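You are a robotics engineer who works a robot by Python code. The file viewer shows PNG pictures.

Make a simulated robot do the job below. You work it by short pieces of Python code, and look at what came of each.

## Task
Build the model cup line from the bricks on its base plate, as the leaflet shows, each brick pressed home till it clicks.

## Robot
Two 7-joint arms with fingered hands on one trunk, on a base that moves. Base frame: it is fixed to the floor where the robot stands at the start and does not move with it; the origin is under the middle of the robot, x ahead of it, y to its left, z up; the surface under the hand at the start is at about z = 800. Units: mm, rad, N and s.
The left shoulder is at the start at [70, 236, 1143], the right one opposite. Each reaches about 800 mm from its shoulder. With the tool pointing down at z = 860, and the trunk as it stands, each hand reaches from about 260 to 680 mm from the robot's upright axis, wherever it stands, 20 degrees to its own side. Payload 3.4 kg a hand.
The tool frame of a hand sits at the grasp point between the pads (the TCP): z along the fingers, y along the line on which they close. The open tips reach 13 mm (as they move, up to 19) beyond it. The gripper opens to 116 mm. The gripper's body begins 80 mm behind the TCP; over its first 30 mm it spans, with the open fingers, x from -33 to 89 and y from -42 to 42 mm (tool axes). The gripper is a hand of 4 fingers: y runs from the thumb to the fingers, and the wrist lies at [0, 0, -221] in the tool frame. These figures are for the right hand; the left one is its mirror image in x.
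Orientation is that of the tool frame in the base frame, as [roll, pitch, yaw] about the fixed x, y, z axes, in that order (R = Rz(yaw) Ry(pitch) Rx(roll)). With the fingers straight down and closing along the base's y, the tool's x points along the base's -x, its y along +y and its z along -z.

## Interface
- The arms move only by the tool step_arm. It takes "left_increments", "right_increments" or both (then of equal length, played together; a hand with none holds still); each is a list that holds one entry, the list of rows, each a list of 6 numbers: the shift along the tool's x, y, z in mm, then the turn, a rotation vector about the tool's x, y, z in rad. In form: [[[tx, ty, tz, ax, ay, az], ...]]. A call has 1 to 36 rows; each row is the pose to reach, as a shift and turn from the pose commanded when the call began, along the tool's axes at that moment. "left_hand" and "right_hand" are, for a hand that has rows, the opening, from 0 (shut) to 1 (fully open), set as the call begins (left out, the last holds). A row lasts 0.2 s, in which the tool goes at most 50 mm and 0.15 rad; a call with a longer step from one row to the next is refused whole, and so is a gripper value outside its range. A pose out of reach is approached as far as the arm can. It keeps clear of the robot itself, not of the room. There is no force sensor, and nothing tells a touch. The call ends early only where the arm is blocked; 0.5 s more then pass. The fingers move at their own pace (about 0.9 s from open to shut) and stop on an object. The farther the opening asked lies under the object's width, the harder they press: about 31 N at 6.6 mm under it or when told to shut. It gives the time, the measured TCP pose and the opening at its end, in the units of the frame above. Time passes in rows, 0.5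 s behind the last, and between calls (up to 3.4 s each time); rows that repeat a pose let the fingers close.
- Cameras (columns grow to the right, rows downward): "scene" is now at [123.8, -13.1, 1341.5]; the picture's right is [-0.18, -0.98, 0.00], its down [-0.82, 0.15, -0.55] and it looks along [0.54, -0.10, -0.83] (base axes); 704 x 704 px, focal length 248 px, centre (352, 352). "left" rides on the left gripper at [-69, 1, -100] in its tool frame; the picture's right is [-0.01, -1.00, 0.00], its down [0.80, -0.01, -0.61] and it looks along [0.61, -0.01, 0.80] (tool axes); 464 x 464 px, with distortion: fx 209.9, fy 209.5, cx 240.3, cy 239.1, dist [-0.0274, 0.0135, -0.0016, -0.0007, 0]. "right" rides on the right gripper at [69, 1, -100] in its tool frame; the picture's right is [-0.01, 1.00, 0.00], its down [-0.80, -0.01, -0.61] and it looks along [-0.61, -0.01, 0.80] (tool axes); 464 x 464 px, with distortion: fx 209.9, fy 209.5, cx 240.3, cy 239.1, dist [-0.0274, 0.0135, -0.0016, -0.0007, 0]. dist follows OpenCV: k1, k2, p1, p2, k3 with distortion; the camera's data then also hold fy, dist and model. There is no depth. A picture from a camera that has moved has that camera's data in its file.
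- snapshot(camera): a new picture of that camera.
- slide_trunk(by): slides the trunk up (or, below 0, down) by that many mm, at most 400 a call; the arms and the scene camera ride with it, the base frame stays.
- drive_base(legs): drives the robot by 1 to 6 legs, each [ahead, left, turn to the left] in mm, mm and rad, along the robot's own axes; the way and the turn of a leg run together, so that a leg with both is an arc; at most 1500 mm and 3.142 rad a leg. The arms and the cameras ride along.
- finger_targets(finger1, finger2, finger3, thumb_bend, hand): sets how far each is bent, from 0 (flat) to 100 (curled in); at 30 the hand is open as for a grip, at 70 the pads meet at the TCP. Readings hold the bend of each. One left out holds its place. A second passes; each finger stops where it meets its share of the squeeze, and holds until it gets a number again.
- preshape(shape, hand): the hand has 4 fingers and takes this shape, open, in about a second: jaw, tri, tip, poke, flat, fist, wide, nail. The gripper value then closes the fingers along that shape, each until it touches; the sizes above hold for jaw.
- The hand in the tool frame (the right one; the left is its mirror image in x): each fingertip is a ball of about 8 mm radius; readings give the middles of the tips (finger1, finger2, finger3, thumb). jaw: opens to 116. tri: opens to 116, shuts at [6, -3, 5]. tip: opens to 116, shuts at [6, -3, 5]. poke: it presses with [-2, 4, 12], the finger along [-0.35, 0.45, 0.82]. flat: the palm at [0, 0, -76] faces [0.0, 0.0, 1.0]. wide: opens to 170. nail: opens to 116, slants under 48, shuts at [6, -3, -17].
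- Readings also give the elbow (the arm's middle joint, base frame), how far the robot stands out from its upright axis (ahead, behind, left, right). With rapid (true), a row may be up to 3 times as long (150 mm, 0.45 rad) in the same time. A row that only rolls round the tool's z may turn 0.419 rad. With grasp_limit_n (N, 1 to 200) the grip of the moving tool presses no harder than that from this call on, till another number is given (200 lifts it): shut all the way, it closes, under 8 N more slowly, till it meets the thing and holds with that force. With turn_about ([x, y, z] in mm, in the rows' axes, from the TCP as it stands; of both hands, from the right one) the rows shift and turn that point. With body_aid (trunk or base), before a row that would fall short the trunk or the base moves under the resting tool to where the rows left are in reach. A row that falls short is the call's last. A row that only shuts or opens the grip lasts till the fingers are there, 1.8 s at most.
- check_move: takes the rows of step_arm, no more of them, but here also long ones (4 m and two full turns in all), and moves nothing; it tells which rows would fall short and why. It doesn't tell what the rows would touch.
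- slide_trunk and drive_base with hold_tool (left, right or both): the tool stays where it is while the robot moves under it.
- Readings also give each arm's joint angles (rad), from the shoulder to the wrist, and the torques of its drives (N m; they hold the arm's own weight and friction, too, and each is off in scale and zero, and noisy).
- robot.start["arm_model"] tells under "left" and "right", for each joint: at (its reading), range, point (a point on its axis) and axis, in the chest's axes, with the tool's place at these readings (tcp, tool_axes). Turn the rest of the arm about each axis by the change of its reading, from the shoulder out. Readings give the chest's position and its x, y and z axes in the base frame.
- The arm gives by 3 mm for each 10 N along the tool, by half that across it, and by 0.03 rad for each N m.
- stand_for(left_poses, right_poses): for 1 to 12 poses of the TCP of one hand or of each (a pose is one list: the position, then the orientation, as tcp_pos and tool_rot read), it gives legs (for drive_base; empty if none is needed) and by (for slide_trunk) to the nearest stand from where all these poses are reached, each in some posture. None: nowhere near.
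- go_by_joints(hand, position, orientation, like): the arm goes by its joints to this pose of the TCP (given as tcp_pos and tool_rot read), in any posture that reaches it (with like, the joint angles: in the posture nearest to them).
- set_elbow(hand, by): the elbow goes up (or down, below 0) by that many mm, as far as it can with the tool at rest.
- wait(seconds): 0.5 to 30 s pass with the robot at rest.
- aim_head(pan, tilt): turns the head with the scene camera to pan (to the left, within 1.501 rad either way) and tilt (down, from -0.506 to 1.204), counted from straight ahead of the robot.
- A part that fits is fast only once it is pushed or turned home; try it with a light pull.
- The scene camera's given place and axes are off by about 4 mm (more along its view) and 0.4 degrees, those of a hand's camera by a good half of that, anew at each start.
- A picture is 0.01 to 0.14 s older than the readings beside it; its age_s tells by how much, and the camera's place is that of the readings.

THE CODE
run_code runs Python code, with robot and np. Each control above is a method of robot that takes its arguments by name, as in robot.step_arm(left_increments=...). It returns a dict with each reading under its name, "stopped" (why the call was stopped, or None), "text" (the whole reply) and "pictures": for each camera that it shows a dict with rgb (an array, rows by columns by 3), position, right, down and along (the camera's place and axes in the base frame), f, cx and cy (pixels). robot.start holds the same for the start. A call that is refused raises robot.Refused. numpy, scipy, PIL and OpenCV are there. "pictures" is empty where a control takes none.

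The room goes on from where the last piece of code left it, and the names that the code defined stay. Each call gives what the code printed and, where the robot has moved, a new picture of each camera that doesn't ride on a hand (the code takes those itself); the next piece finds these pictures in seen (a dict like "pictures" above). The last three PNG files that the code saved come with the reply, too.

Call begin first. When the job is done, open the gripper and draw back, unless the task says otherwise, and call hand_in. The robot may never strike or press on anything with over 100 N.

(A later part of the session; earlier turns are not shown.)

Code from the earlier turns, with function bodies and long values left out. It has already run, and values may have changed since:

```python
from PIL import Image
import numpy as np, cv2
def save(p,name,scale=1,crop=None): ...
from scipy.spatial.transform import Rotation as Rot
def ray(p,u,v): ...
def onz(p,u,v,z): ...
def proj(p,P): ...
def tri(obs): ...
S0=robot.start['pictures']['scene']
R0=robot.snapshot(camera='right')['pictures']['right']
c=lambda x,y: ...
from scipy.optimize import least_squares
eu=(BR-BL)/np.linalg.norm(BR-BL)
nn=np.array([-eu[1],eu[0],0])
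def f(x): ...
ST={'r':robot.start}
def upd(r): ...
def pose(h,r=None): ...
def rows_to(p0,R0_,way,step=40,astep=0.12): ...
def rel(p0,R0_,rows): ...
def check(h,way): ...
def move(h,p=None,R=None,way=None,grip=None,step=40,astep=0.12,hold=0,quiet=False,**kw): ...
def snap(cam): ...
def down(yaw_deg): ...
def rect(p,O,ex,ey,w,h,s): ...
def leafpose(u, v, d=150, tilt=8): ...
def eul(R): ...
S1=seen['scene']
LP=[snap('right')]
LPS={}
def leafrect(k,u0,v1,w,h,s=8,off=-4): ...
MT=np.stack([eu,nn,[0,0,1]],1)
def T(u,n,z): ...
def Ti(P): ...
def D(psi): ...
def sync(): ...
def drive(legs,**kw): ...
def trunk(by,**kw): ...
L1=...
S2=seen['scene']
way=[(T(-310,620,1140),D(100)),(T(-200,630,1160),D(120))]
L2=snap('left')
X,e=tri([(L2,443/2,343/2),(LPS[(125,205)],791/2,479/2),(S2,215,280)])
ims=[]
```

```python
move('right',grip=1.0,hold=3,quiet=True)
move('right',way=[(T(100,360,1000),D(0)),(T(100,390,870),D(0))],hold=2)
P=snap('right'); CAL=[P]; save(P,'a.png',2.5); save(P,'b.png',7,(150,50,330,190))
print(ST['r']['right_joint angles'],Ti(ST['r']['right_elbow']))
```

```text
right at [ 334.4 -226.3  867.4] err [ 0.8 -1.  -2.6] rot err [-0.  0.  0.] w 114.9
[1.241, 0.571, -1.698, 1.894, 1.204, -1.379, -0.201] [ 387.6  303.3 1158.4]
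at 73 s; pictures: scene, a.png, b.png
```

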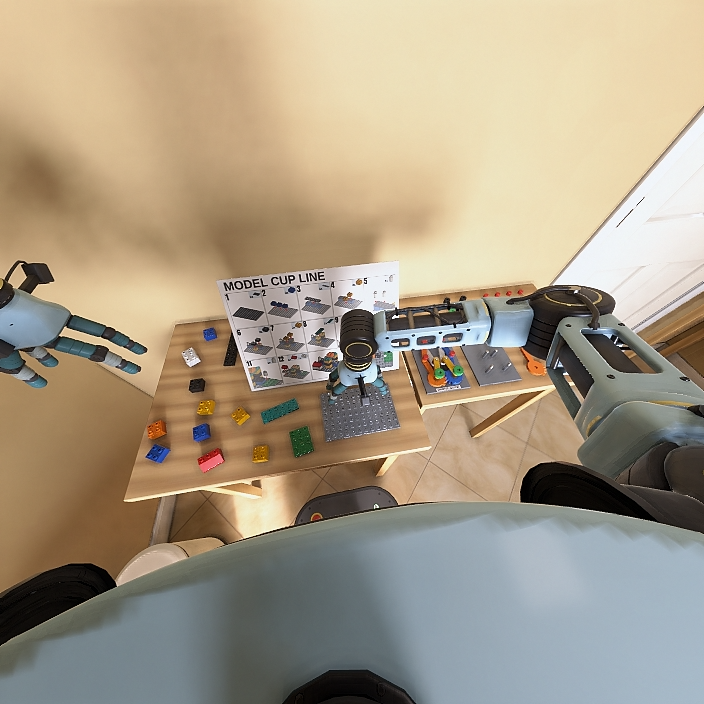

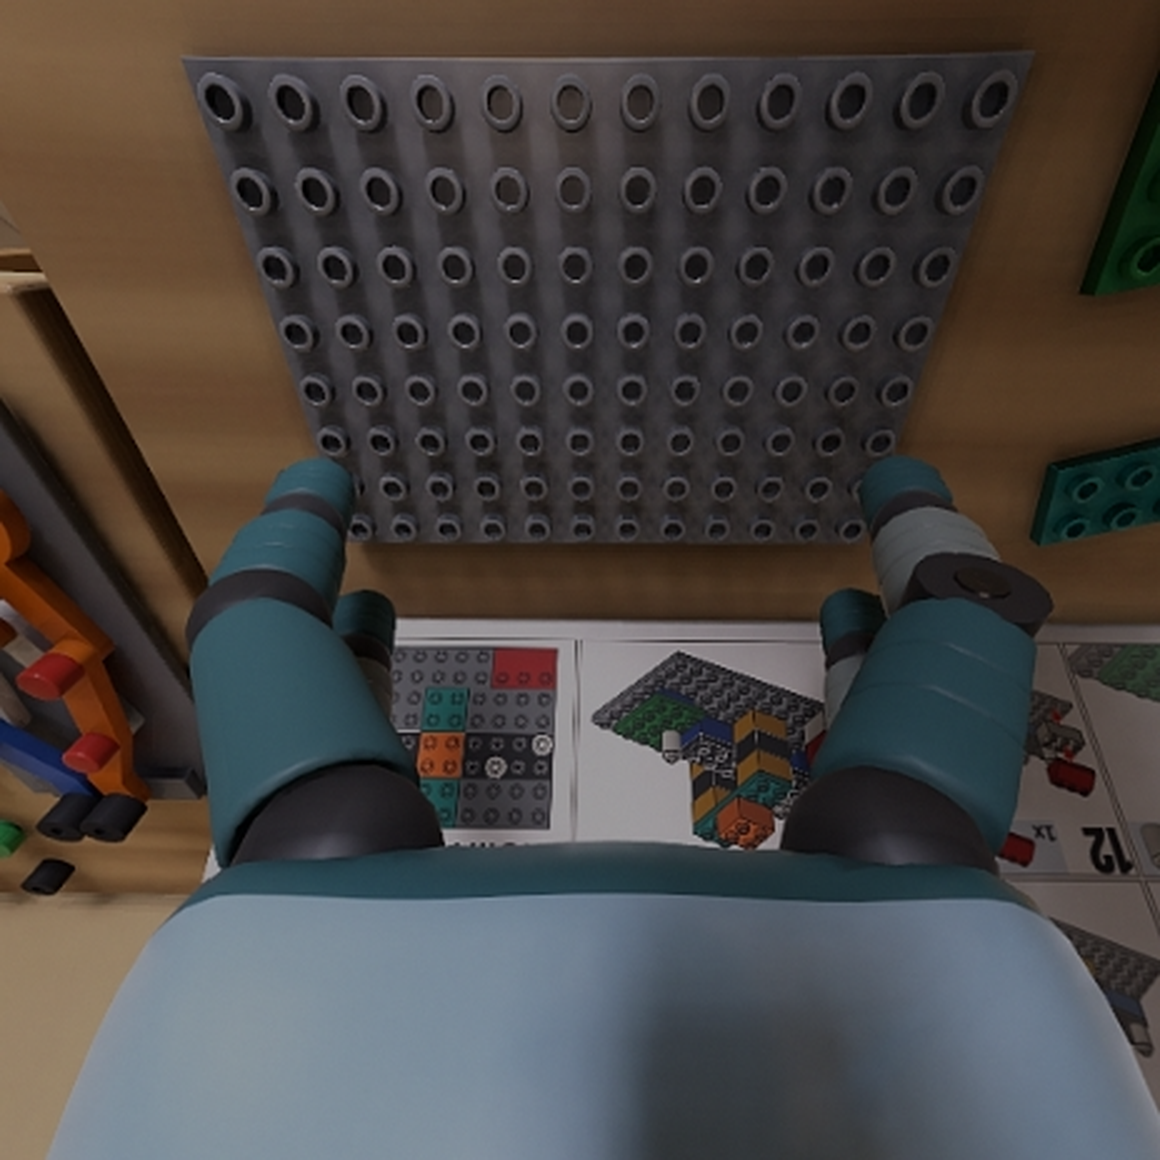

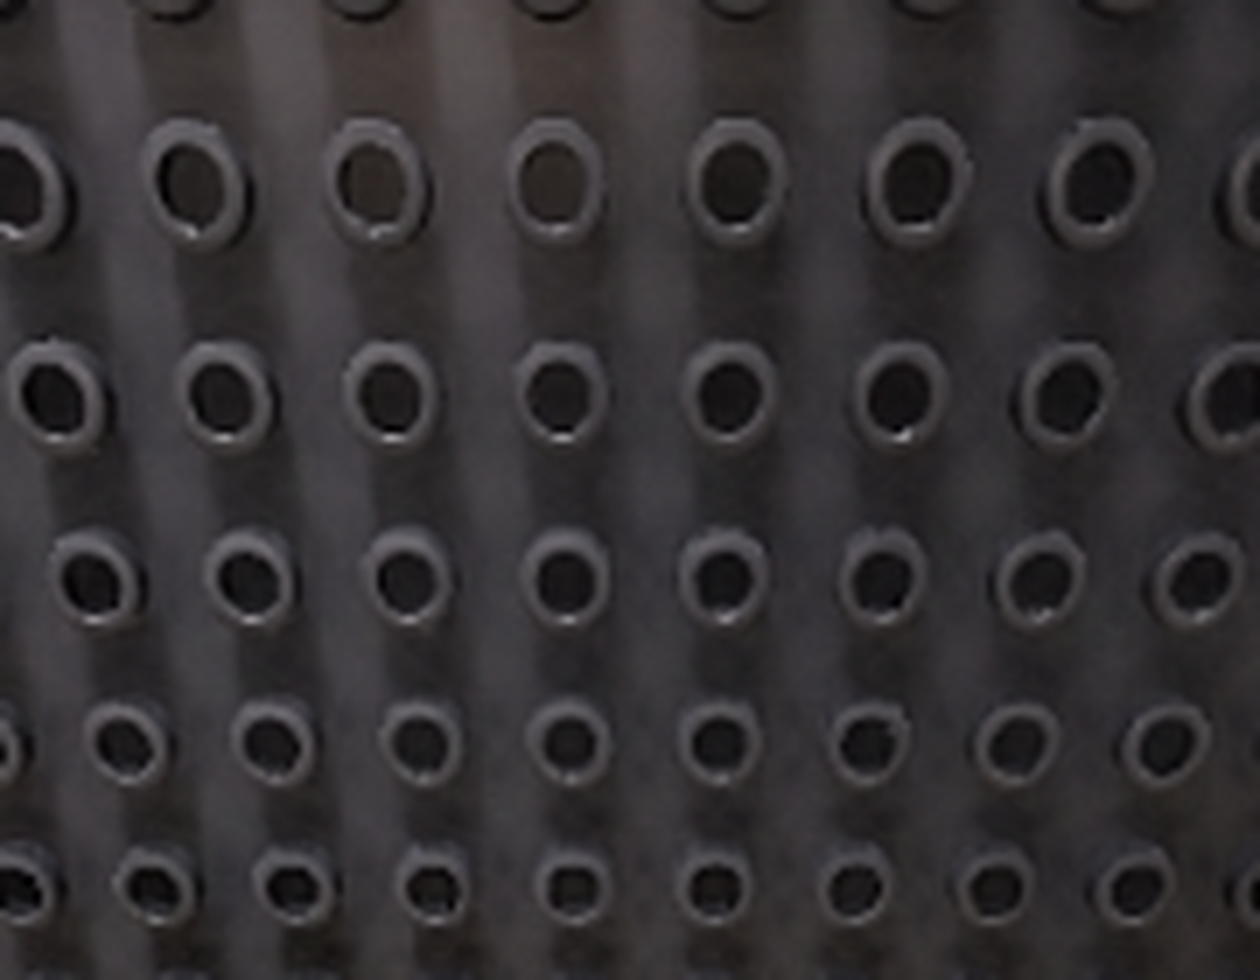

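```python
np.set_printoptions(precision=3,suppress=True,linewidth=160)
def Dt(psi,tu=0,tn=0):
    return Rot.from_rotvec(np.radians(tu)*eu+np.radians(tn)*nn).as_matrix()@D(psi)
views=[(60,390,850,0,0,0),(140,380,900,0,0,0),(100,370,930,0,-12,0),(110,370,880,45,0,0),(130,350,870,90,0,0),(110,350,900,90,0,12),(110,335,880,135,0,0),(100,325,870,180,0,0),(100,340,920,100,0,0),(80,370,880,-45,0,0),(70,350,870,-90,0,0),(100,380,900,0,0,-12)]
print(check('right',[(T(u,n,z),Dt(ps,a,b)) for u,n,z,ps,a,b in views[:8]]))
for u,n,z,ps,a,b in views[:7]:
    r=move('right',T(u,n,z),Dt(ps,a,b),hold=3); CAL.append(snap('right')); print('   ',r['right_joint angles'])
```

```text
every row is in reach
right fingertips at the last pose, as now bent (base frame): [[269.0, -273.0, 863.0], [234.0, -260.0, 863.0], [278.0, -136.0, 864.0], [314.0, -148.0, 864.0]]
right at [ 347.9 -187.7  848.2] err [ 0.8 -0.  -1.8] rot err [-0.004  0.003  0.001] w 114.9
    [1.199, 0.419, -1.705, 1.766, 1.173, -1.37, -0.168]
right at [ 313.2 -260.8  899.9] err [ 2.4 -1.2 -0.1] rot err [-0.002  0.003  0.001] w 114.9
    [1.29, 0.738, -1.672, 2.04, 1.248, -1.412, -0.237]
right at [ 317.3 -218.4  929.5] err [ 2.5  0.2 -0.5] rot err [-0.001  0.004  0.001] w 114.9
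    [1.312, 0.567, -1.585, 1.864, 1.518, -1.546, -0.278]
right at [ 312.5 -229.6  879.1] err [ 1.  -1.6 -0.9] rot err [0.002 0.005 0.   ] w 114.9
    [1.302, 0.63, -1.745, 2.004, 1.23, -1.367, -0.932]
right at [ 287.8 -240.3  868.1] err [ 1.9 -0.2 -1.9] rot err [-0.003  0.002  0.002] w 114.9
    [1.34, 0.698, -1.843, 2.091, 1.196, -1.307, -1.681]
right at [ 294.  -220.3  899.8] err [ 1.4  1.  -0.2] rot err [-0.002 -0.     0.003] w 114.9
    [1.36, 0.826, -1.782, 2.18, 1.274, -1.15, -1.754]
right at [ 279.5 -217.3  878.6] err [ 1.  -1.  -1.4] rot err [-0.005  0.005 -0.003] w 114.9
    [1.428, 0.621, -1.909, 2.124, 1.239, -1.286, -2.356]
at 84 s; pictures: scene
```

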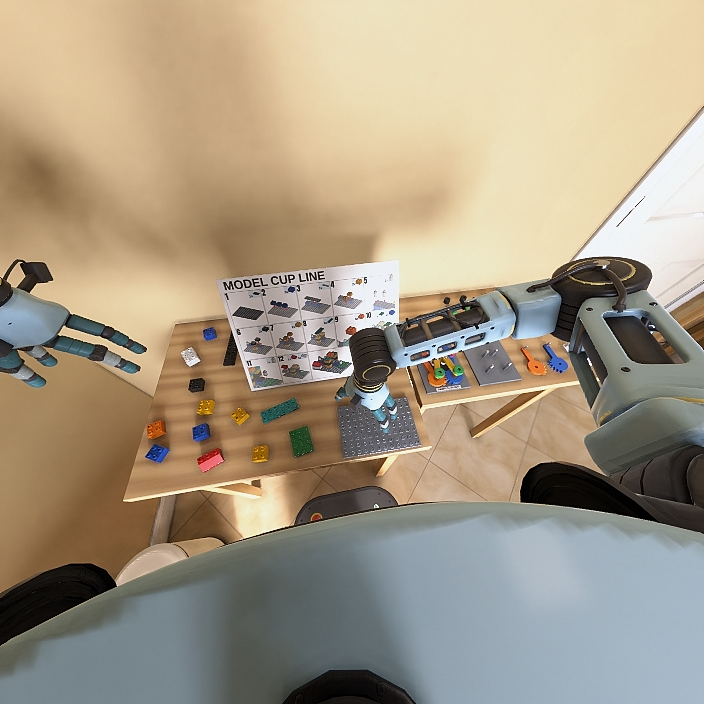

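```python
ims=[]
for P in CAL:
    ims.append(rect(P,T(-60,480,811),eu,-nn,360,290,1.1))
    print(Ti(P['tcp'][0]),Ti(P['position']))
Image.fromarray(np.vstack([np.hstack(ims[:4]),np.hstack(ims[4:8])])).save('a.png')
ims=[P['rgb'] for P in CAL]
Image.fromarray(np.vstack([np.hstack(ims[:4]),np.hstack(ims[4:8])])).save('b.png')
save(seen['scene'],'c.png',4,(230,300,480,500))
```

```text
[100.652 391.03  867.4  ] [ 99.393 320.816 968.   ]
[ 59.76  390.761 848.2  ] [ 59.678 321.712 948.7  ]
[140.272 382.668 899.9  ] [138.966 313.181 999.2  ]
[ 98.963 372.269 929.5  ] [  99.406  324.644 1043.4  ]
[111.125 371.515 879.1  ] [159.691 321.75  977.3  ]
[129.509 351.853 868.1  ] [199.588 350.971 969.   ]
[108.589 350.965 899.8  ] [198.928 350.735 982.9  ]
[110.64  336.301 878.6  ] [159.625 384.376 979.3  ]
at 84 s; pictures: a.png, b.png, c.png
```

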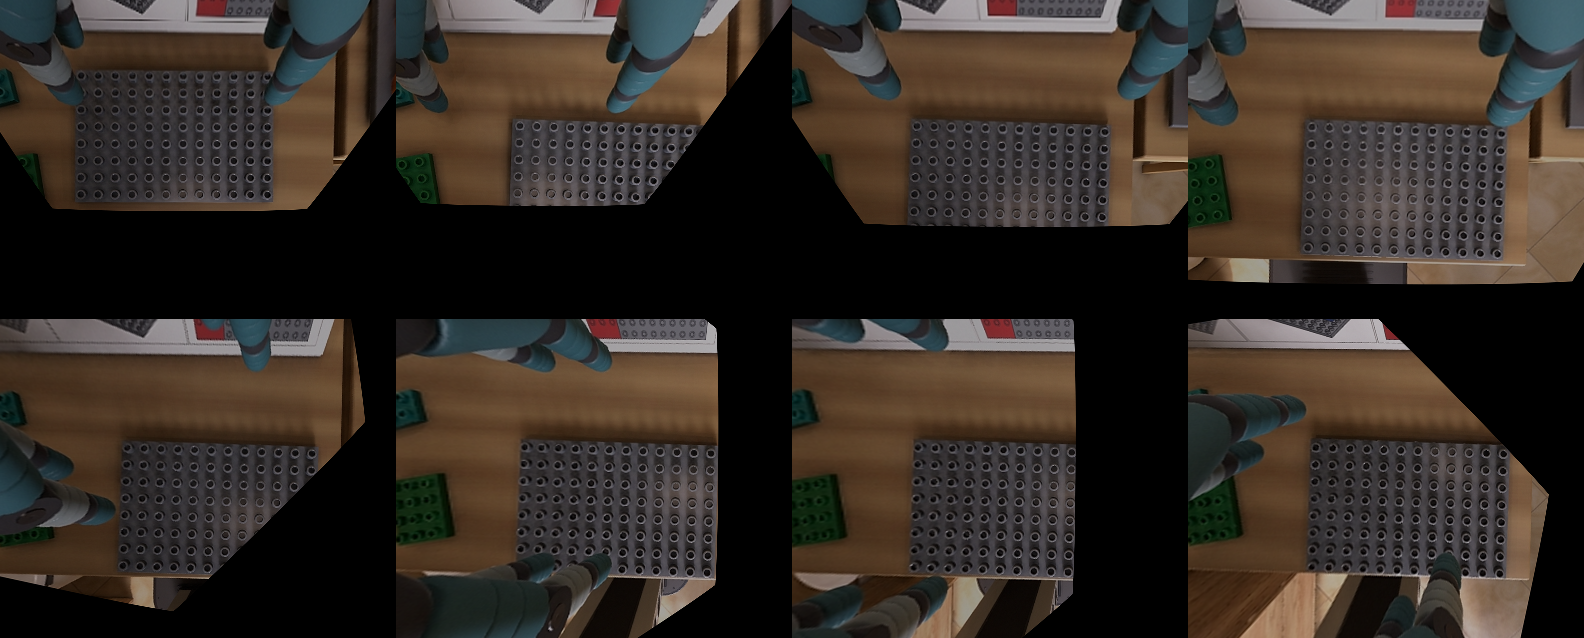

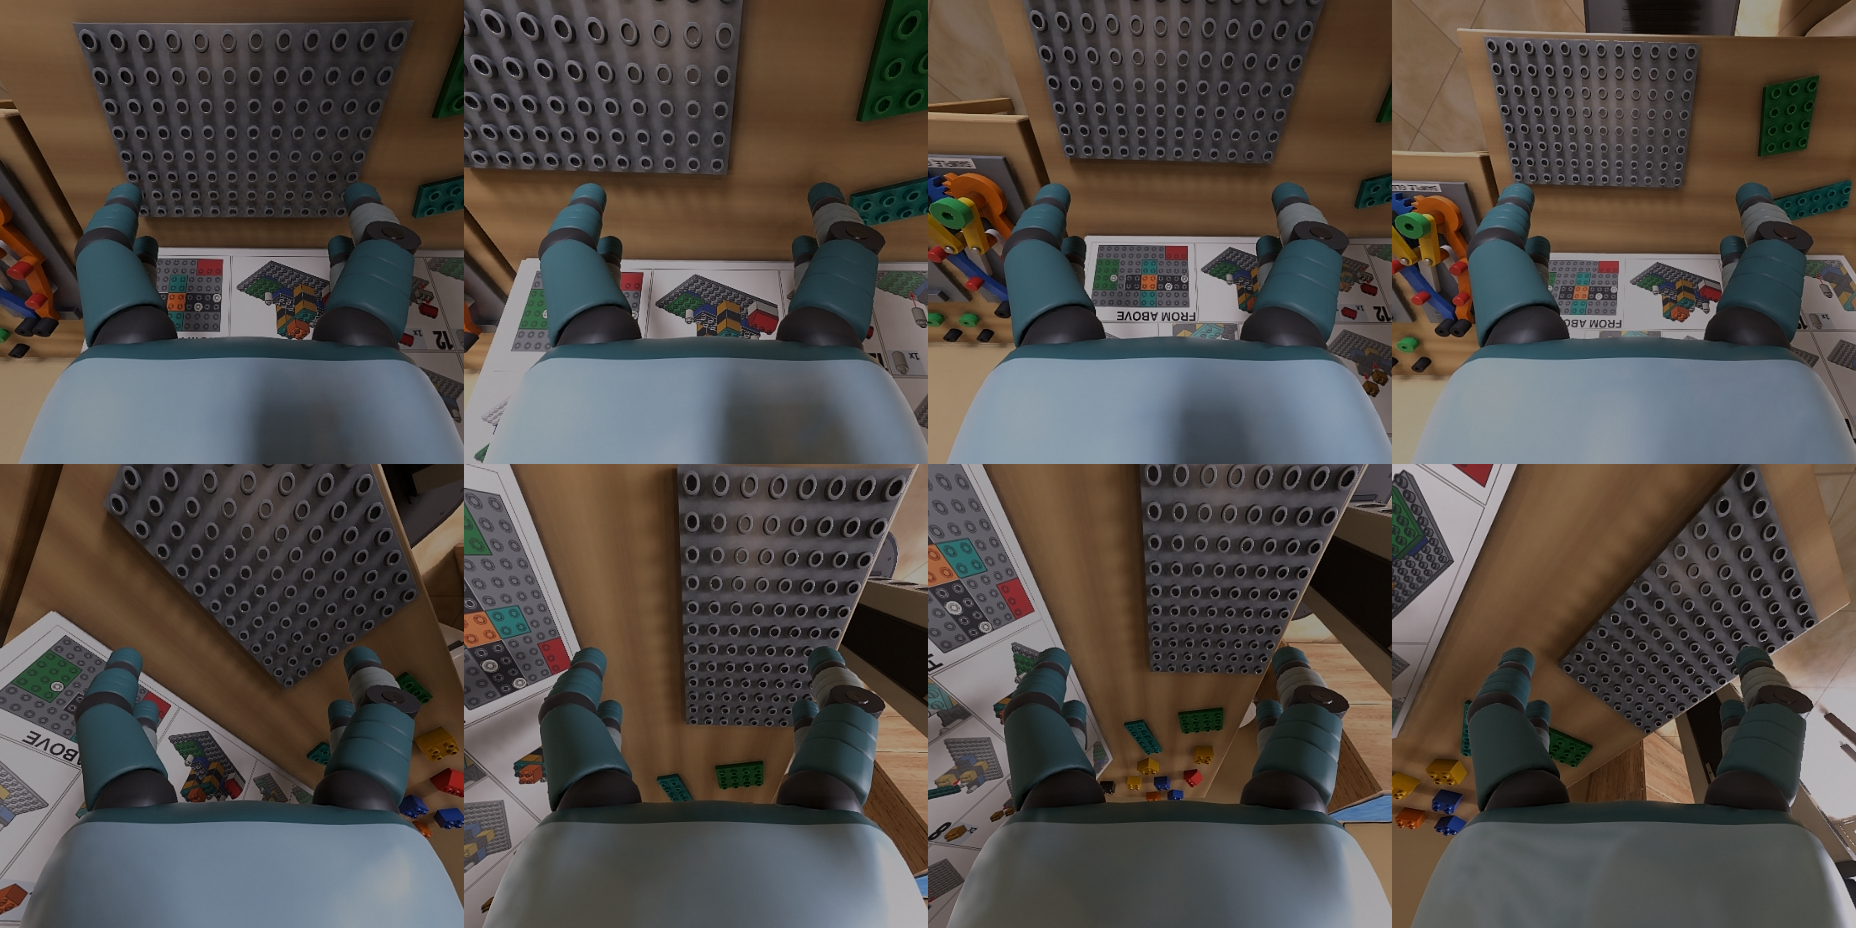

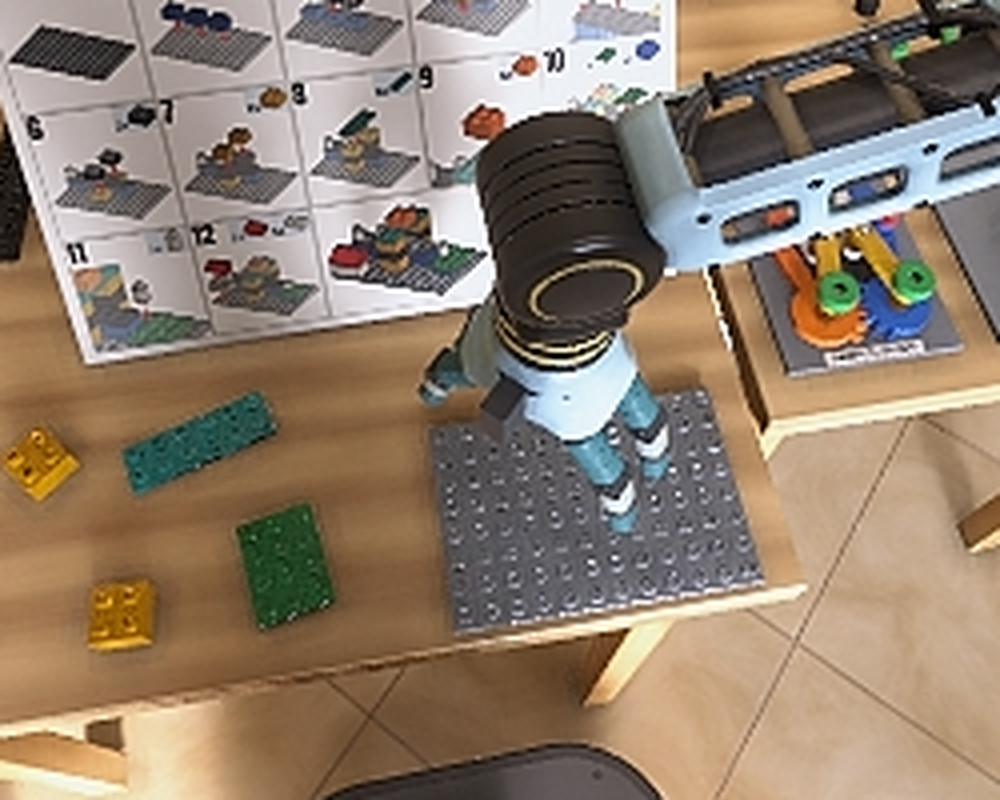

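```python
from scipy.ndimage import map_coordinates, gaussian_filter
# general camera: dict with position/right/down/along
def mkcam(P,pos,Rc):
    Q=dict(P); Q['position']=np.array(pos,float); Q['right'],Q['down'],Q['along']=Rc[:,0],Rc[:,1],Rc[:,2]; return Q
def camR(P):
    R=np.stack([P['right'],P['down'],P['along']],1); U,_,V=np.linalg.svd(R); return U@V
def gray(P):
    if 'g' not in P: P['g']=np.log(P['rgb'].astype(np.float32).mean(2)+12)
    return P['g']
SS=5.
_r=np.hypot(*np.meshgrid(np.arange(-27,28)/SS,np.arange(-27,28)/SS))
def ringT(ri=3.1,ro=4.6):
    t=np.where(_r<ri,-1.,np.where(_r<ro,1.,0.)); t[_r<ri]=-(t>0).sum()/(_r<ri).sum()
    return gaussian_filter(t,1.5).astype(np.float32)
RT=ringT()
def findring(P,C,ex,ey,srch=3.0,tm=None,g=None):
    tm=RT if tm is None else tm
    h=tm.shape[0]//2+int(srch*SS); a=np.arange(-h,h+1)/SS
    xs,ys=np.meshgrid(a,a); uv=proj(P,(C+xs[...,None]*ex+ys[...,None]*ey).reshape(-1,3))
    uvc=proj(P,[C+5*ex,C-5*ex,C+5*ey,C-5*ey])
    if uvc.min()<2 or uvc.max()>461 or (C-P['position'])@P['along']<20: return None
    uv=uv.reshape(xs.shape+(2,)).astype(np.float32)
    im=cv2.remap(gray(P) if g is None else g,uv[...,0],uv[...,1],cv2.INTER_CUBIC,borderMode=cv2.BORDER_REPLICATE)
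    m=cv2.matchTemplate(im,tm,cv2.TM_CCOEFF_NORMED)
    iy,ix=np.unravel_index(m.argmax(),m.shape)
    if min(ix,iy)==0 or max(ix,iy)==m.shape[0]-1: return None
    dx=.5*(m[iy,ix-1]-m[iy,ix+1])/(m[iy,ix-1]-2*m[iy,ix]+m[iy,ix+1]); dy=.5*(m[iy-1,ix]-m[iy+1,ix])/(m[iy-1,ix]-2*m[iy,ix]+m[iy+1,ix])
    o=np.array([ix+dx,iy+dy])/SS-int(srch*SS)/SS
    return proj(P,C+o[0]*ex+o[1]*ey)[0],float(m[iy,ix]),o
def Rz(d): return Rot.from_euler('z',d,degrees=True).as_matrix()
def plateframe(u,n,yaw,z): return T(u,n,z),MT@Rz(yaw)
IJ=np.array([(i,j) for i in range(12) for j in range(8)])
def studs(pitch=16.): return np.c_[(IJ-[5.5,3.5])*pitch,np.zeros(96)]
# rough plate pose from corner studs in CAL[3] and CAL[0]
P=CAL[3]
for z in (805,811,817):
    print(z,[Ti(onz(P,x-1392,y,z))[:2] for x,y in [(1493,46),(1690,52),(1517,178),(1678,182)]])
P=CAL[0]
for z in (805,811,817):
    print(z,[Ti(onz(P,x/2.5,y/2.5,z))[:2] for x,y in [(221,100),(992,99),(362,530),(850,530)]])
```

```text
805 [array([222.866, 247.425]), array([ 48.455, 252.817]), array([229.176, 360.744]), array([ 49.959, 366.604])]
811 [array([219.759, 249.368]), array([ 49.737, 254.625]), array([225.91 , 359.836]), array([ 51.204, 365.548])]
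817 [array([216.652, 251.312]), array([ 51.02 , 256.432]), array([222.644, 358.927]), array([ 52.448, 364.492])]
805 [array([185.82 , 301.993]), array([ 10.237, 302.615]), array([185.171, 414.018]), array([ 10.927, 414.783])]
811 [array([182.639, 302.686]), array([ 13.519, 303.285]), array([182.013, 410.587]), array([ 14.183, 411.324])]
817 [array([179.457, 303.379]), array([ 16.801, 303.955]), array([178.856, 407.156]), array([ 17.439, 407.865])]
at 84 s; pictures: none, as the robot has not moved
```

```python
def pnp(P,X,uv,iters=3):
    # refine camera pose so that X (world) -> uv ; robust
    p0,R0c=np.array(P['position'],float),camR(P)
    def f(x): return (proj(mkcam(P,p0+x[:3],R0c@Rot.from_rotvec(x[3:]/200).as_matrix()),X)-uv).ravel()
    s=least_squares(f,np.zeros(6),loss='cauchy',f_scale=0.4)
    e=np.linalg.norm(s.fun.reshape(-1,2),axis=1)
    return mkcam(P,p0+s.x[:3],R0c@Rot.from_rotvec(s.x[3:]/200).as_matrix()),e
def fitgrid(P,X,ex,ey,srchs=(6,2),thr=0.6):
    Q=P; gray(P)
    for sr in srchs:
        d=[(k,findring(Q,X[k],ex,ey,sr)) for k in range(len(X))]
        d=[(k,a) for k,a in d if a is not None and a[1]>thr]
        ks=np.array([k for k,a in d]); uv=np.array([a[0] for k,a in d])
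        Q,e=pnp(Q,X[ks],uv)
    ok=e<0.8
    return Q,ks[ok],uv[ok],e[ok]
FIT=[]
for n,P in enumerate(CAL):
    c0,Rp=plateframe(98,358.5,0,806) if n==0 else plateframe(137.5,306.5,-1.7,806)
    X=c0+studs()@Rp.T
    Q,ks,uv,e=fitgrid(P,X,Rp[:,0],Rp[:,1]); FIT.append((Q,ks,uv))
    print(n,len(ks),round(float(np.sqrt((e**2).mean())),2),Ti(Q['position']-P['position']),np.degrees(Rot.from_matrix(camR(P).T@camR(Q)).as_rotvec()))
```

```text
0 91 0.17 [-1.891 -0.134  0.624] [-0.187 -0.246 -0.37 ]
1 44 0.16 [-1.834 -2.161  0.208] [ 0.014 -0.08  -0.299]
2 69 0.16 [-0.897 -2.632  0.165] [-0.288 -0.167 -0.24 ]
3 91 0.16 [-1.924 -0.086 -0.785] [-0.04  -0.179 -0.382]
4 73 0.13 [ 0.21  -0.669  2.409] [-0.26  -0.192 -0.327]
5 85 0.11 [0.33  1.348 0.263] [-0.207 -0.004 -0.305]
6 72 0.12 [ 1.102  0.958 -0.316] [-0.093 -0.126 -0.283]
7 92 0.12 [-0.938  2.904 -0.139] [-0.133 -0.084 -0.305]
at 84 s; pictures: none, as the robot has not moved
```

```python
for u,n,z,ps,a,b in [(135,290,880,170,0,0),(150,300,930,100,0,0),(135,340,860,0,0,0),(120,330,900,-45,0,0),(110,305,870,-90,0,0),(135,330,900,0,0,-12),(135,340,880,0,15,0),(135,340,900,0,0,0)]:
    r=move('right',T(u,n,z),Dt(ps,a,b),hold=3); P=snap('right'); CAL.append(P)
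    c0,Rp=plateframe(137.5,306.5,-1.7,806); X=c0+studs()@Rp.T
    Q,ks,uv,e=fitgrid(P,X,Rp[:,0],Rp[:,1]); FIT.append((Q,ks,uv))
    print('   ',len(ks),round(float(np.sqrt((e**2).mean())),2),Ti(Q['position']-P['position']),r['right_joint angles'])
def handeye(CAL,FIT,hand,usepitch=True,w=1.0):
    sgn=1 if hand=='right' else -1
    p,R=CAL[0]['tcp']; Rc0=R.T@camR(CAL[0]); t0=np.array([69.*sgn,1,-100])
    c0,Rp0=plateframe(137.5,306.5,-1.7,806)
    def f(x):
        tc=t0+x[:3]; Rc=Rc0@Rot.from_rotvec(x[3:6]/200).as_matrix()
        cp=c0+x[6:9]; Rp=Rp0@Rot.from_rotvec(x[9:12]/200).as_matrix(); s=1+x[12]/200*usepitch
        out=[]
        for P,(Q,ks,uv) in zip(CAL,FIT):
            p,R=P['tcp']
            pc=cp+s*Rp@Rp0.T@(Q['position']-c0); RR=Rp@Rp0.T@camR(Q)
            # implied tool pose
            Rt=RR@Rc.T; pt=pc-Rt@tc
            out.append(np.r_[pt-p,Rot.from_matrix(Rt@R.T).as_rotvec()*200*w])
        return np.r_[np.concatenate(out),x[12]*1e-3]
    s=least_squares(f,np.zeros(13)); x=s.x
    cov=np.linalg.inv(s.jac.T@s.jac)*np.mean(s.fun**2)
    print('sd',np.sqrt(np.diag(cov)))
    print(s.fun[:-1].reshape(-1,6).round(1))
    print('cam',t0+x[:3],np.degrees(x[3:6]/200),'plate',Ti(c0+x[6:9]),np.degrees(x[9:12]/200),'pitch',16*(1+x[12]/200))
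    return t0+x[:3],Rc0@Rot.from_rotvec(x[3:6]/200).as_matrix()
HE={}
handeye(CAL[1:],FIT[1:],'right',True)
HE['right']=handeye(CAL[1:],FIT[1:],'right',False)
```

```text
right at [ 228.9 -225.1  879.2] err [ 1.2 -0.4 -0.8] rot err [-0.    -0.002  0.001] w 114.9
    94 0.12 [-2.87   1.775  1.498] [1.478, 0.719, -2.025, 2.314, 1.152, -1.25, -2.861]
right at [ 233.8 -243.3  928.4] err [ 1.7 -1.1 -1.6] rot err [0.003 0.002 0.003] w 114.9
    95 0.13 [0.111 1.349 0.525] [1.464, 0.853, -1.827, 2.386, 1.274, -1.391, -1.756]
right at [ 276.2 -241.7  859.1] err [ 1.4 -0.2 -0.9] rot err [-0.004  0.002  0.   ] w 114.9
    92 0.18 [-0.487 -2.835 -0.536] [1.197, 0.737, -1.745, 2.11, 1.105, -1.363, -0.127]
right at [ 272.2 -225.1  899.6] err [ 1.8 -1.1 -0.4] rot err [-0.004  0.002  0.005] w 114.9
    87 0.15 [-2.686 -3.975  0.097] [1.143, 0.717, -1.587, 2.19, 1.134, -1.522, 0.693]
right at [ 251.6 -206.8  868.6] err [ 1.4 -0.6 -1.4] rot err [-0.002  0.003 -0.002] w 114.9
    94 0.12 [-4.816 -0.672  0.314] [1.004, 0.684, -1.576, 2.199, 1.002, -1.539, 1.524]
right at [ 266.5 -238.7  899.1] err [ 1.1 -0.6 -0.9] rot err [-0.004  0.002  0.001] w 114.9
    94 0.16 [-1.647 -2.749  0.264] [1.276, 0.586, -1.723, 2.122, 1.196, -1.651, 0.002]
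right at [ 276.6 -241.9  879. ] err [ 1.8 -0.4 -1. ] rot err [-0.006  0.002 -0.   ] w 114.9
    84 0.18 [-1.522 -4.461 -0.593] [1.236, 0.771, -1.833, 2.32, 0.784, -1.414, 0.099]
right at [ 275.7 -240.6  898.6] err [ 0.9  0.9 -1.4] rot err [-0.002  0.003  0.   ] w 114.9
    94 0.17 [-0.778 -2.89   0.605] [1.288, 0.759, -1.709, 2.185, 1.206, -1.426, -0.106]
sd [0.17  0.174 0.826 0.099 0.288 0.354 0.129 0.128 0.791 0.097 0.097 0.44  0.43 ]
[[ 0.5  0.1  0.1  0.2  0.8  0.2]
 [ 0.1  0.9 -0.8 -0.  -0.3  0.3]
 [-0.2 -0.2  0.  -0.   0.6  0.1]
 [ 0.   0.6  0.2  0.  -0.2 -0.3]
 [-0.4 -0.6  0.6 -0.1  0.   0.3]
 [-0.1 -0.7 -0.2  0.3 -0.  -0.1]
 [-0.   0.3  0.2  0.2 -0.1 -0. ]
 [ 0.2 -0.1 -0.6  0.1  0.4 -0. ]
 [-0.2  0.7  0.4 -0.5  0.1  0.1]
 [-0.3 -0.   0.1  0.1  0.1 -0.2]
 [-0.6  0.5 -0.7  0.1 -0.5 -0. ]
 [ 0.1  0.1  0.1 -0.1 -0.1  0.1]
 [ 0.1 -0.2  0.   0.   0.1  0.3]
 [ 0.3 -0.3  0.1  0.1 -0.2 -0.2]
 [ 0.4 -0.9  0.4 -0.4 -0.3 -0.3]]
cam [  71.836   -0.307 -106.921] [-0.215 -0.185 -0.046] plate [138.928 306.692 812.76 ] [ 0.     0.048 -0.22 ] pitch 15.995247137995795
sd [  0.113   0.174   0.782   0.099   0.288   0.354   0.105   0.128   0.781   0.097   0.097   0.44  335.755]
[[ 0.5  0.1  0.1  0.2  0.8  0.2]
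 [ 0.1  0.9 -0.8 -0.  -0.3  0.3]
 [-0.2 -0.2  0.  -0.   0.6  0.1]
 [ 0.1  0.6  0.2  0.  -0.2 -0.3]
 [-0.4 -0.6  0.6 -0.1  0.   0.3]
 [-0.1 -0.7 -0.2  0.3 -0.  -0.1]
 [-0.   0.3  0.2  0.2 -0.1 -0. ]
 [ 0.2 -0.1 -0.6  0.1  0.4 -0. ]
 [-0.2  0.7  0.4 -0.5  0.1  0.1]
 [-0.3 -0.   0.1  0.1  0.1 -0.2]
 [-0.6  0.5 -0.7  0.1 -0.5 -0. ]
 [ 0.1  0.1  0.1 -0.1 -0.1  0.1]
 [ 0.1 -0.2  0.   0.   0.1  0.3]
 [ 0.3 -0.3  0.1  0.1 -0.2 -0.2]
 [ 0.4 -0.9  0.4 -0.4 -0.3 -0.3]]
cam [  71.853   -0.307 -106.958] [-0.215 -0.185 -0.045] plate [138.933 306.683 812.743] [ 0.     0.048 -0.221] pitch 16.0
at 103 s; pictures: scene
```

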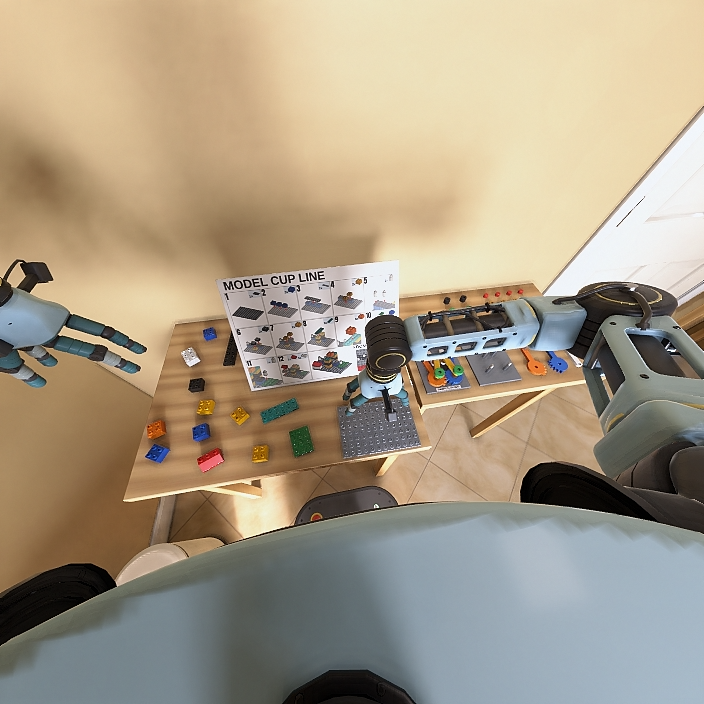

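```python
def fix(P,hand):
    p,R=P['tcp']; t,Rc=HE[hand]; return mkcam(P,p+R@t,R@Rc)
move('right',way=[(T(200,320,980),D(0)),(T(420,280,1050),D(0))])
vl=[(135,290,900,0,0,0),(110,280,870,0,0,0),(135,300,900,0,14,0),(135,280,900,0,-14,0),(150,290,890,45,0,0),(165,305,870,90,0,0),(165,305,900,90,0,14),(150,305,900,90,0,-12),(150,330,890,135,0,0),(135,340,880,180,0,0),(135,330,920,100,0,0),(135,290,930,0,0,0),(115,290,890,-45,0,0),(110,305,870,-90,0,0),(110,305,900,-90,14,0),(110,305,900,-90,-14,0)]
print(check('left',[(T(0,300,1000),D(0))]+[(T(u,n,z),Dt(ps,a,b)) for u,n,z,ps,a,b in vl]))
```

```text
right at [ 125.  -491.  1047.8] err [ 2.6 -1.3 -2.2] rot err [-0.001  0.     0.   ] w 114.9
every row is in reach
left fingertips at the last pose, as now bent (base frame): [[305.0, -246.0, 878.0], [318.0, -210.0, 878.0], [197.0, -167.0, 910.0], [184.0, -203.0, 910.0]]
at 106 s; pictures: scene
```

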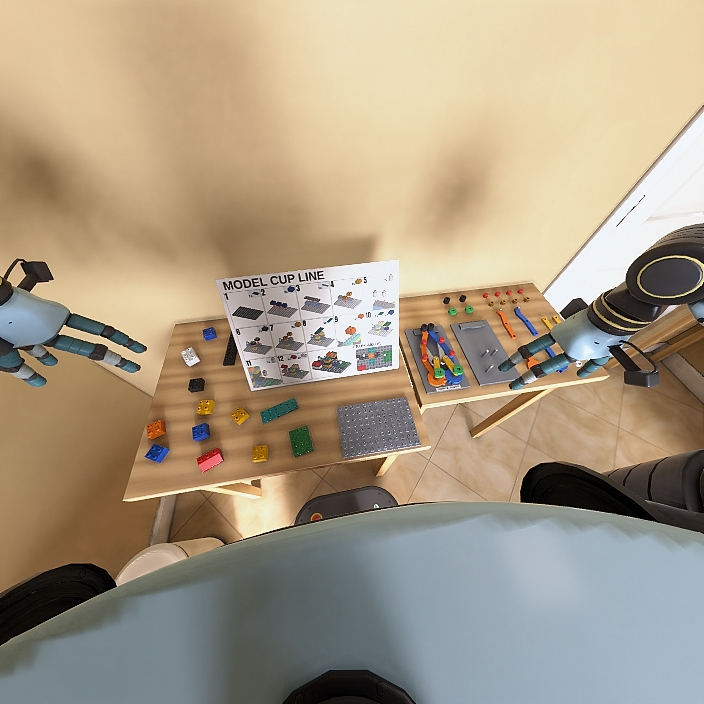

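```python
CALL=[];FITL=[]
move('left',T(0,300,1000),D(0))
for u,n,z,ps,a,b in vl:
    r=move('left',T(u,n,z),Dt(ps,a,b),hold=3,quiet=True); P=snap('left'); CALL.append(P)
    if r['stopped']: break
for P in CALL:
    c0,Rp=plateframe(137.5,306.5,-1.7,806); X=c0+studs()@Rp.T
    Q=mkcam(P,P['position']-[0,0,6],camR(P))
    Q,ks,uv,e=fitgrid(Q,X,Rp[:,0],Rp[:,1]); FITL.append((Q,ks,uv))
    print('   ',len(ks),round(float(np.sqrt((e**2).mean())),2),Ti(Q['position']-P['position']))
HE['left']=handeye(CALL,FITL,'left',False)
save(CALL[1],'a.png',2.5)
```

```text
left at [ 283.5 -101.6  999.7] err [ 1.  -0.7 -0.3] rot err [ 0.005 -0.001  0.002] w 115.8
    93 0.16 [-1.081  3.023 -1.567]
    90 0.19 [-2.194  2.178 -1.874]
    90 0.16 [-1.863  1.501 -0.176]
    90 0.16 [-2.296  3.2   -2.68 ]
    88 0.15 [-2.799  1.963 -1.704]
    84 0.15 [-4.911 -0.67  -1.51 ]
    87 0.15 [-4.235  0.644 -1.128]
    82 0.16 [-5.95  -0.213 -2.215]
    90 0.19 [-4.905 -2.981 -2.652]
    93 0.19 [-3.122 -3.881 -2.228]
    83 0.17 [-5.335 -1.598 -2.141]
    86 0.14 [ 0.017  0.99  -1.444]
    86 0.2 [-1.262  0.225 -1.821]
    81 0.15 [ 2.152 -0.489 -1.071]
    88 0.16 [ 0.646 -2.656 -0.961]
    87 0.15 [ 0.929  1.016 -2.108]
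sd [  0.155   0.256   0.89    0.137   0.516   0.666   0.149   0.15    0.888   0.136   0.136   0.83  521.921]
[[ 1.1 -1.5  0.1  0.4  0.2 -0.1]
 [-0.4  0.4 -0.9  0.1  0.1  0. ]
 [-0.9  0.1 -0.2  0.3 -0.4 -0. ]
 [-0.6  0.8  0.4  0.4  0.6  0. ]
 [-0.1 -0.2 -0.3  0.9 -0.6  0.1]
 [ 0.1  0.4  0.3  0.2 -0.1  0. ]
 [-0.9 -0.5  0.5 -0.  -0.4  0.4]
 [ 0.5 -0.7  1.1 -0.  -0.1  0.2]
 [ 0.7  0.2  1.1 -0.5 -0.3  0.3]
 [-0.9  0.3  0.5 -0.9  0.1 -0.4]
 [-0.1  1.5 -0.2 -0.4 -0.7  0. ]
 [-0.6 -0.8 -0.3  0.5 -0.2 -0.2]
 [ 0.5 -0.2 -0.5  0.2  0.7 -0.3]
 [ 1.   0.1 -0.  -0.4  0.4  0.1]
 [ 0.5 -0.  -1.  -0.3  0.3 -0.4]
 [ 0.1  0.  -0.5  0.2  0.6  0.3]]
cam [ -71.911    0.647 -104.356] [-0.155 -0.002  0.008] plate [139.003 306.536 811.758] [-0.091 -0.11  -0.333] pitch 16.0
at 141 s; pictures: scene, a.png
```

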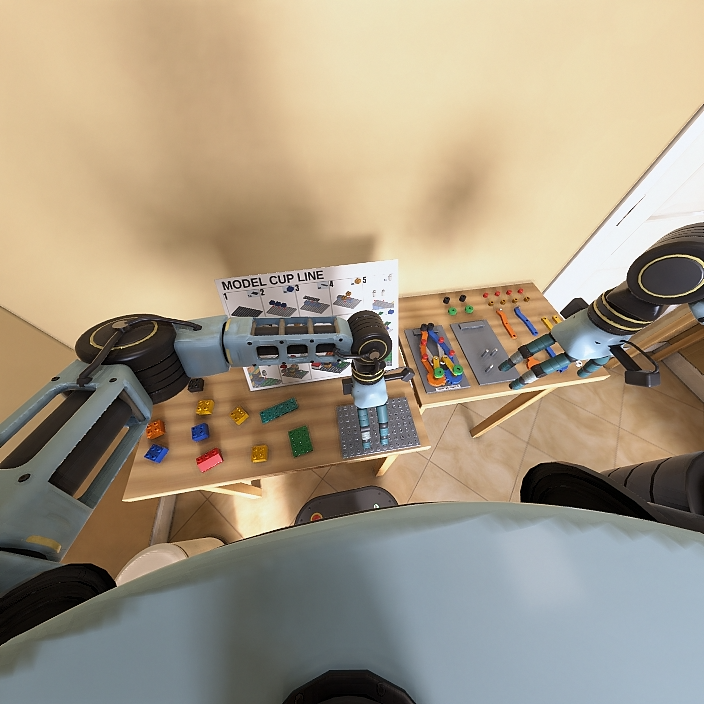

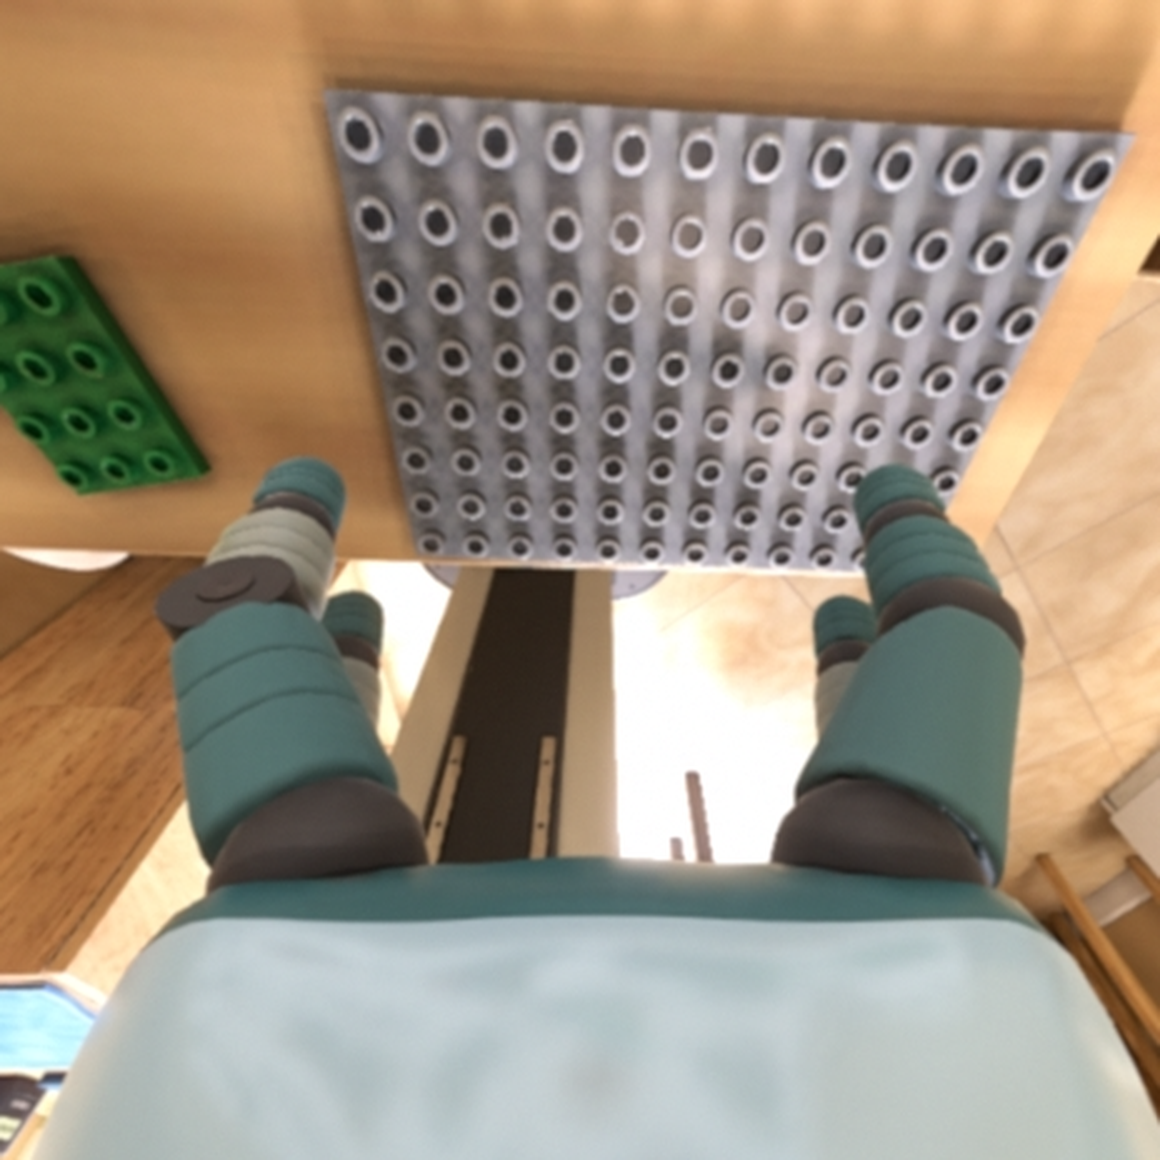

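```python
SUR=[]
for u,n,z,ps in [(-120,330,930,-90),(-120,300,910,0),(-310,330,920,0),(-330,360,920,90),(-330,520,920,90),(-320,640,930,150)]:
    t=check('left',[(T(u,n,z),D(ps))])
    if not t.startswith('every'): print(t); continue
    r=move('left',T(u,n,z),D(ps),hold=3); SUR.append(fix(snap('left'),'left')); print('   ',r['left_joint angles'])
ims=[P['rgb'][:300] for P in SUR]; ims+=[ims[0]*0]*(6-len(ims))
Image.fromarray(np.vstack([np.hstack(ims[:3]),np.hstack(ims[3:6])])).save('a.png')
```

```text
left at [353.7   1.6 930.5] err [ 2.6 -0.4  0.5] rot err [0.002 0.002 0.001] w 115.8
    [1.482, 0.918, -1.806, 2.318, -1.822, 1.384, -1.707]
left at [324.5  11.9 910.1] err [ 1.6 -0.2  0.1] rot err [ 0.005 -0.001 -0.004] w 115.8
    [1.299, 0.942, -1.744, 2.388, -1.97, 1.428, -0.08]
left at [418.3 180.8 918.8] err [ 3.3 -0.2 -1.2] rot err [ 0.003  0.002 -0.005] w 115.8
    [1.314, 1.581, -1.682, 2.288, -1.815, 1.295, -0.831]
left at [451.1 189.6 918.9] err [ 1.1 -0.1 -1.1] rot err [-0.002  0.007  0.004] w 115.8
    [1.25, 1.534, -1.587, 2.152, -1.766, 1.299, 0.651]
left at [601.4 135.1 918.6] err [ 0.7 -0.8 -1.4] rot err [-0.002  0.007  0.003] w 115.8
    [1.295, 1.023, -1.492, 1.449, -1.691, 1.398, 0.436]
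left hand would fall short: row 1 (row 1: the arm is stretched; short by 3.0 mm and 0.017 rad; the last pose is in reach with the trunk moved by -50.0 mm; with body_aid the robot looks for a place from which the rows are in reach)
left fingertips at the last pose, as now bent (base frame): [[649.0, 57.0, 924.0], [674.0, 28.0, 924.0], [775.0, 114.0, 924.0], [750.0, 143.0, 924.0]]
at 154 s; pictures: scene, a.png
```

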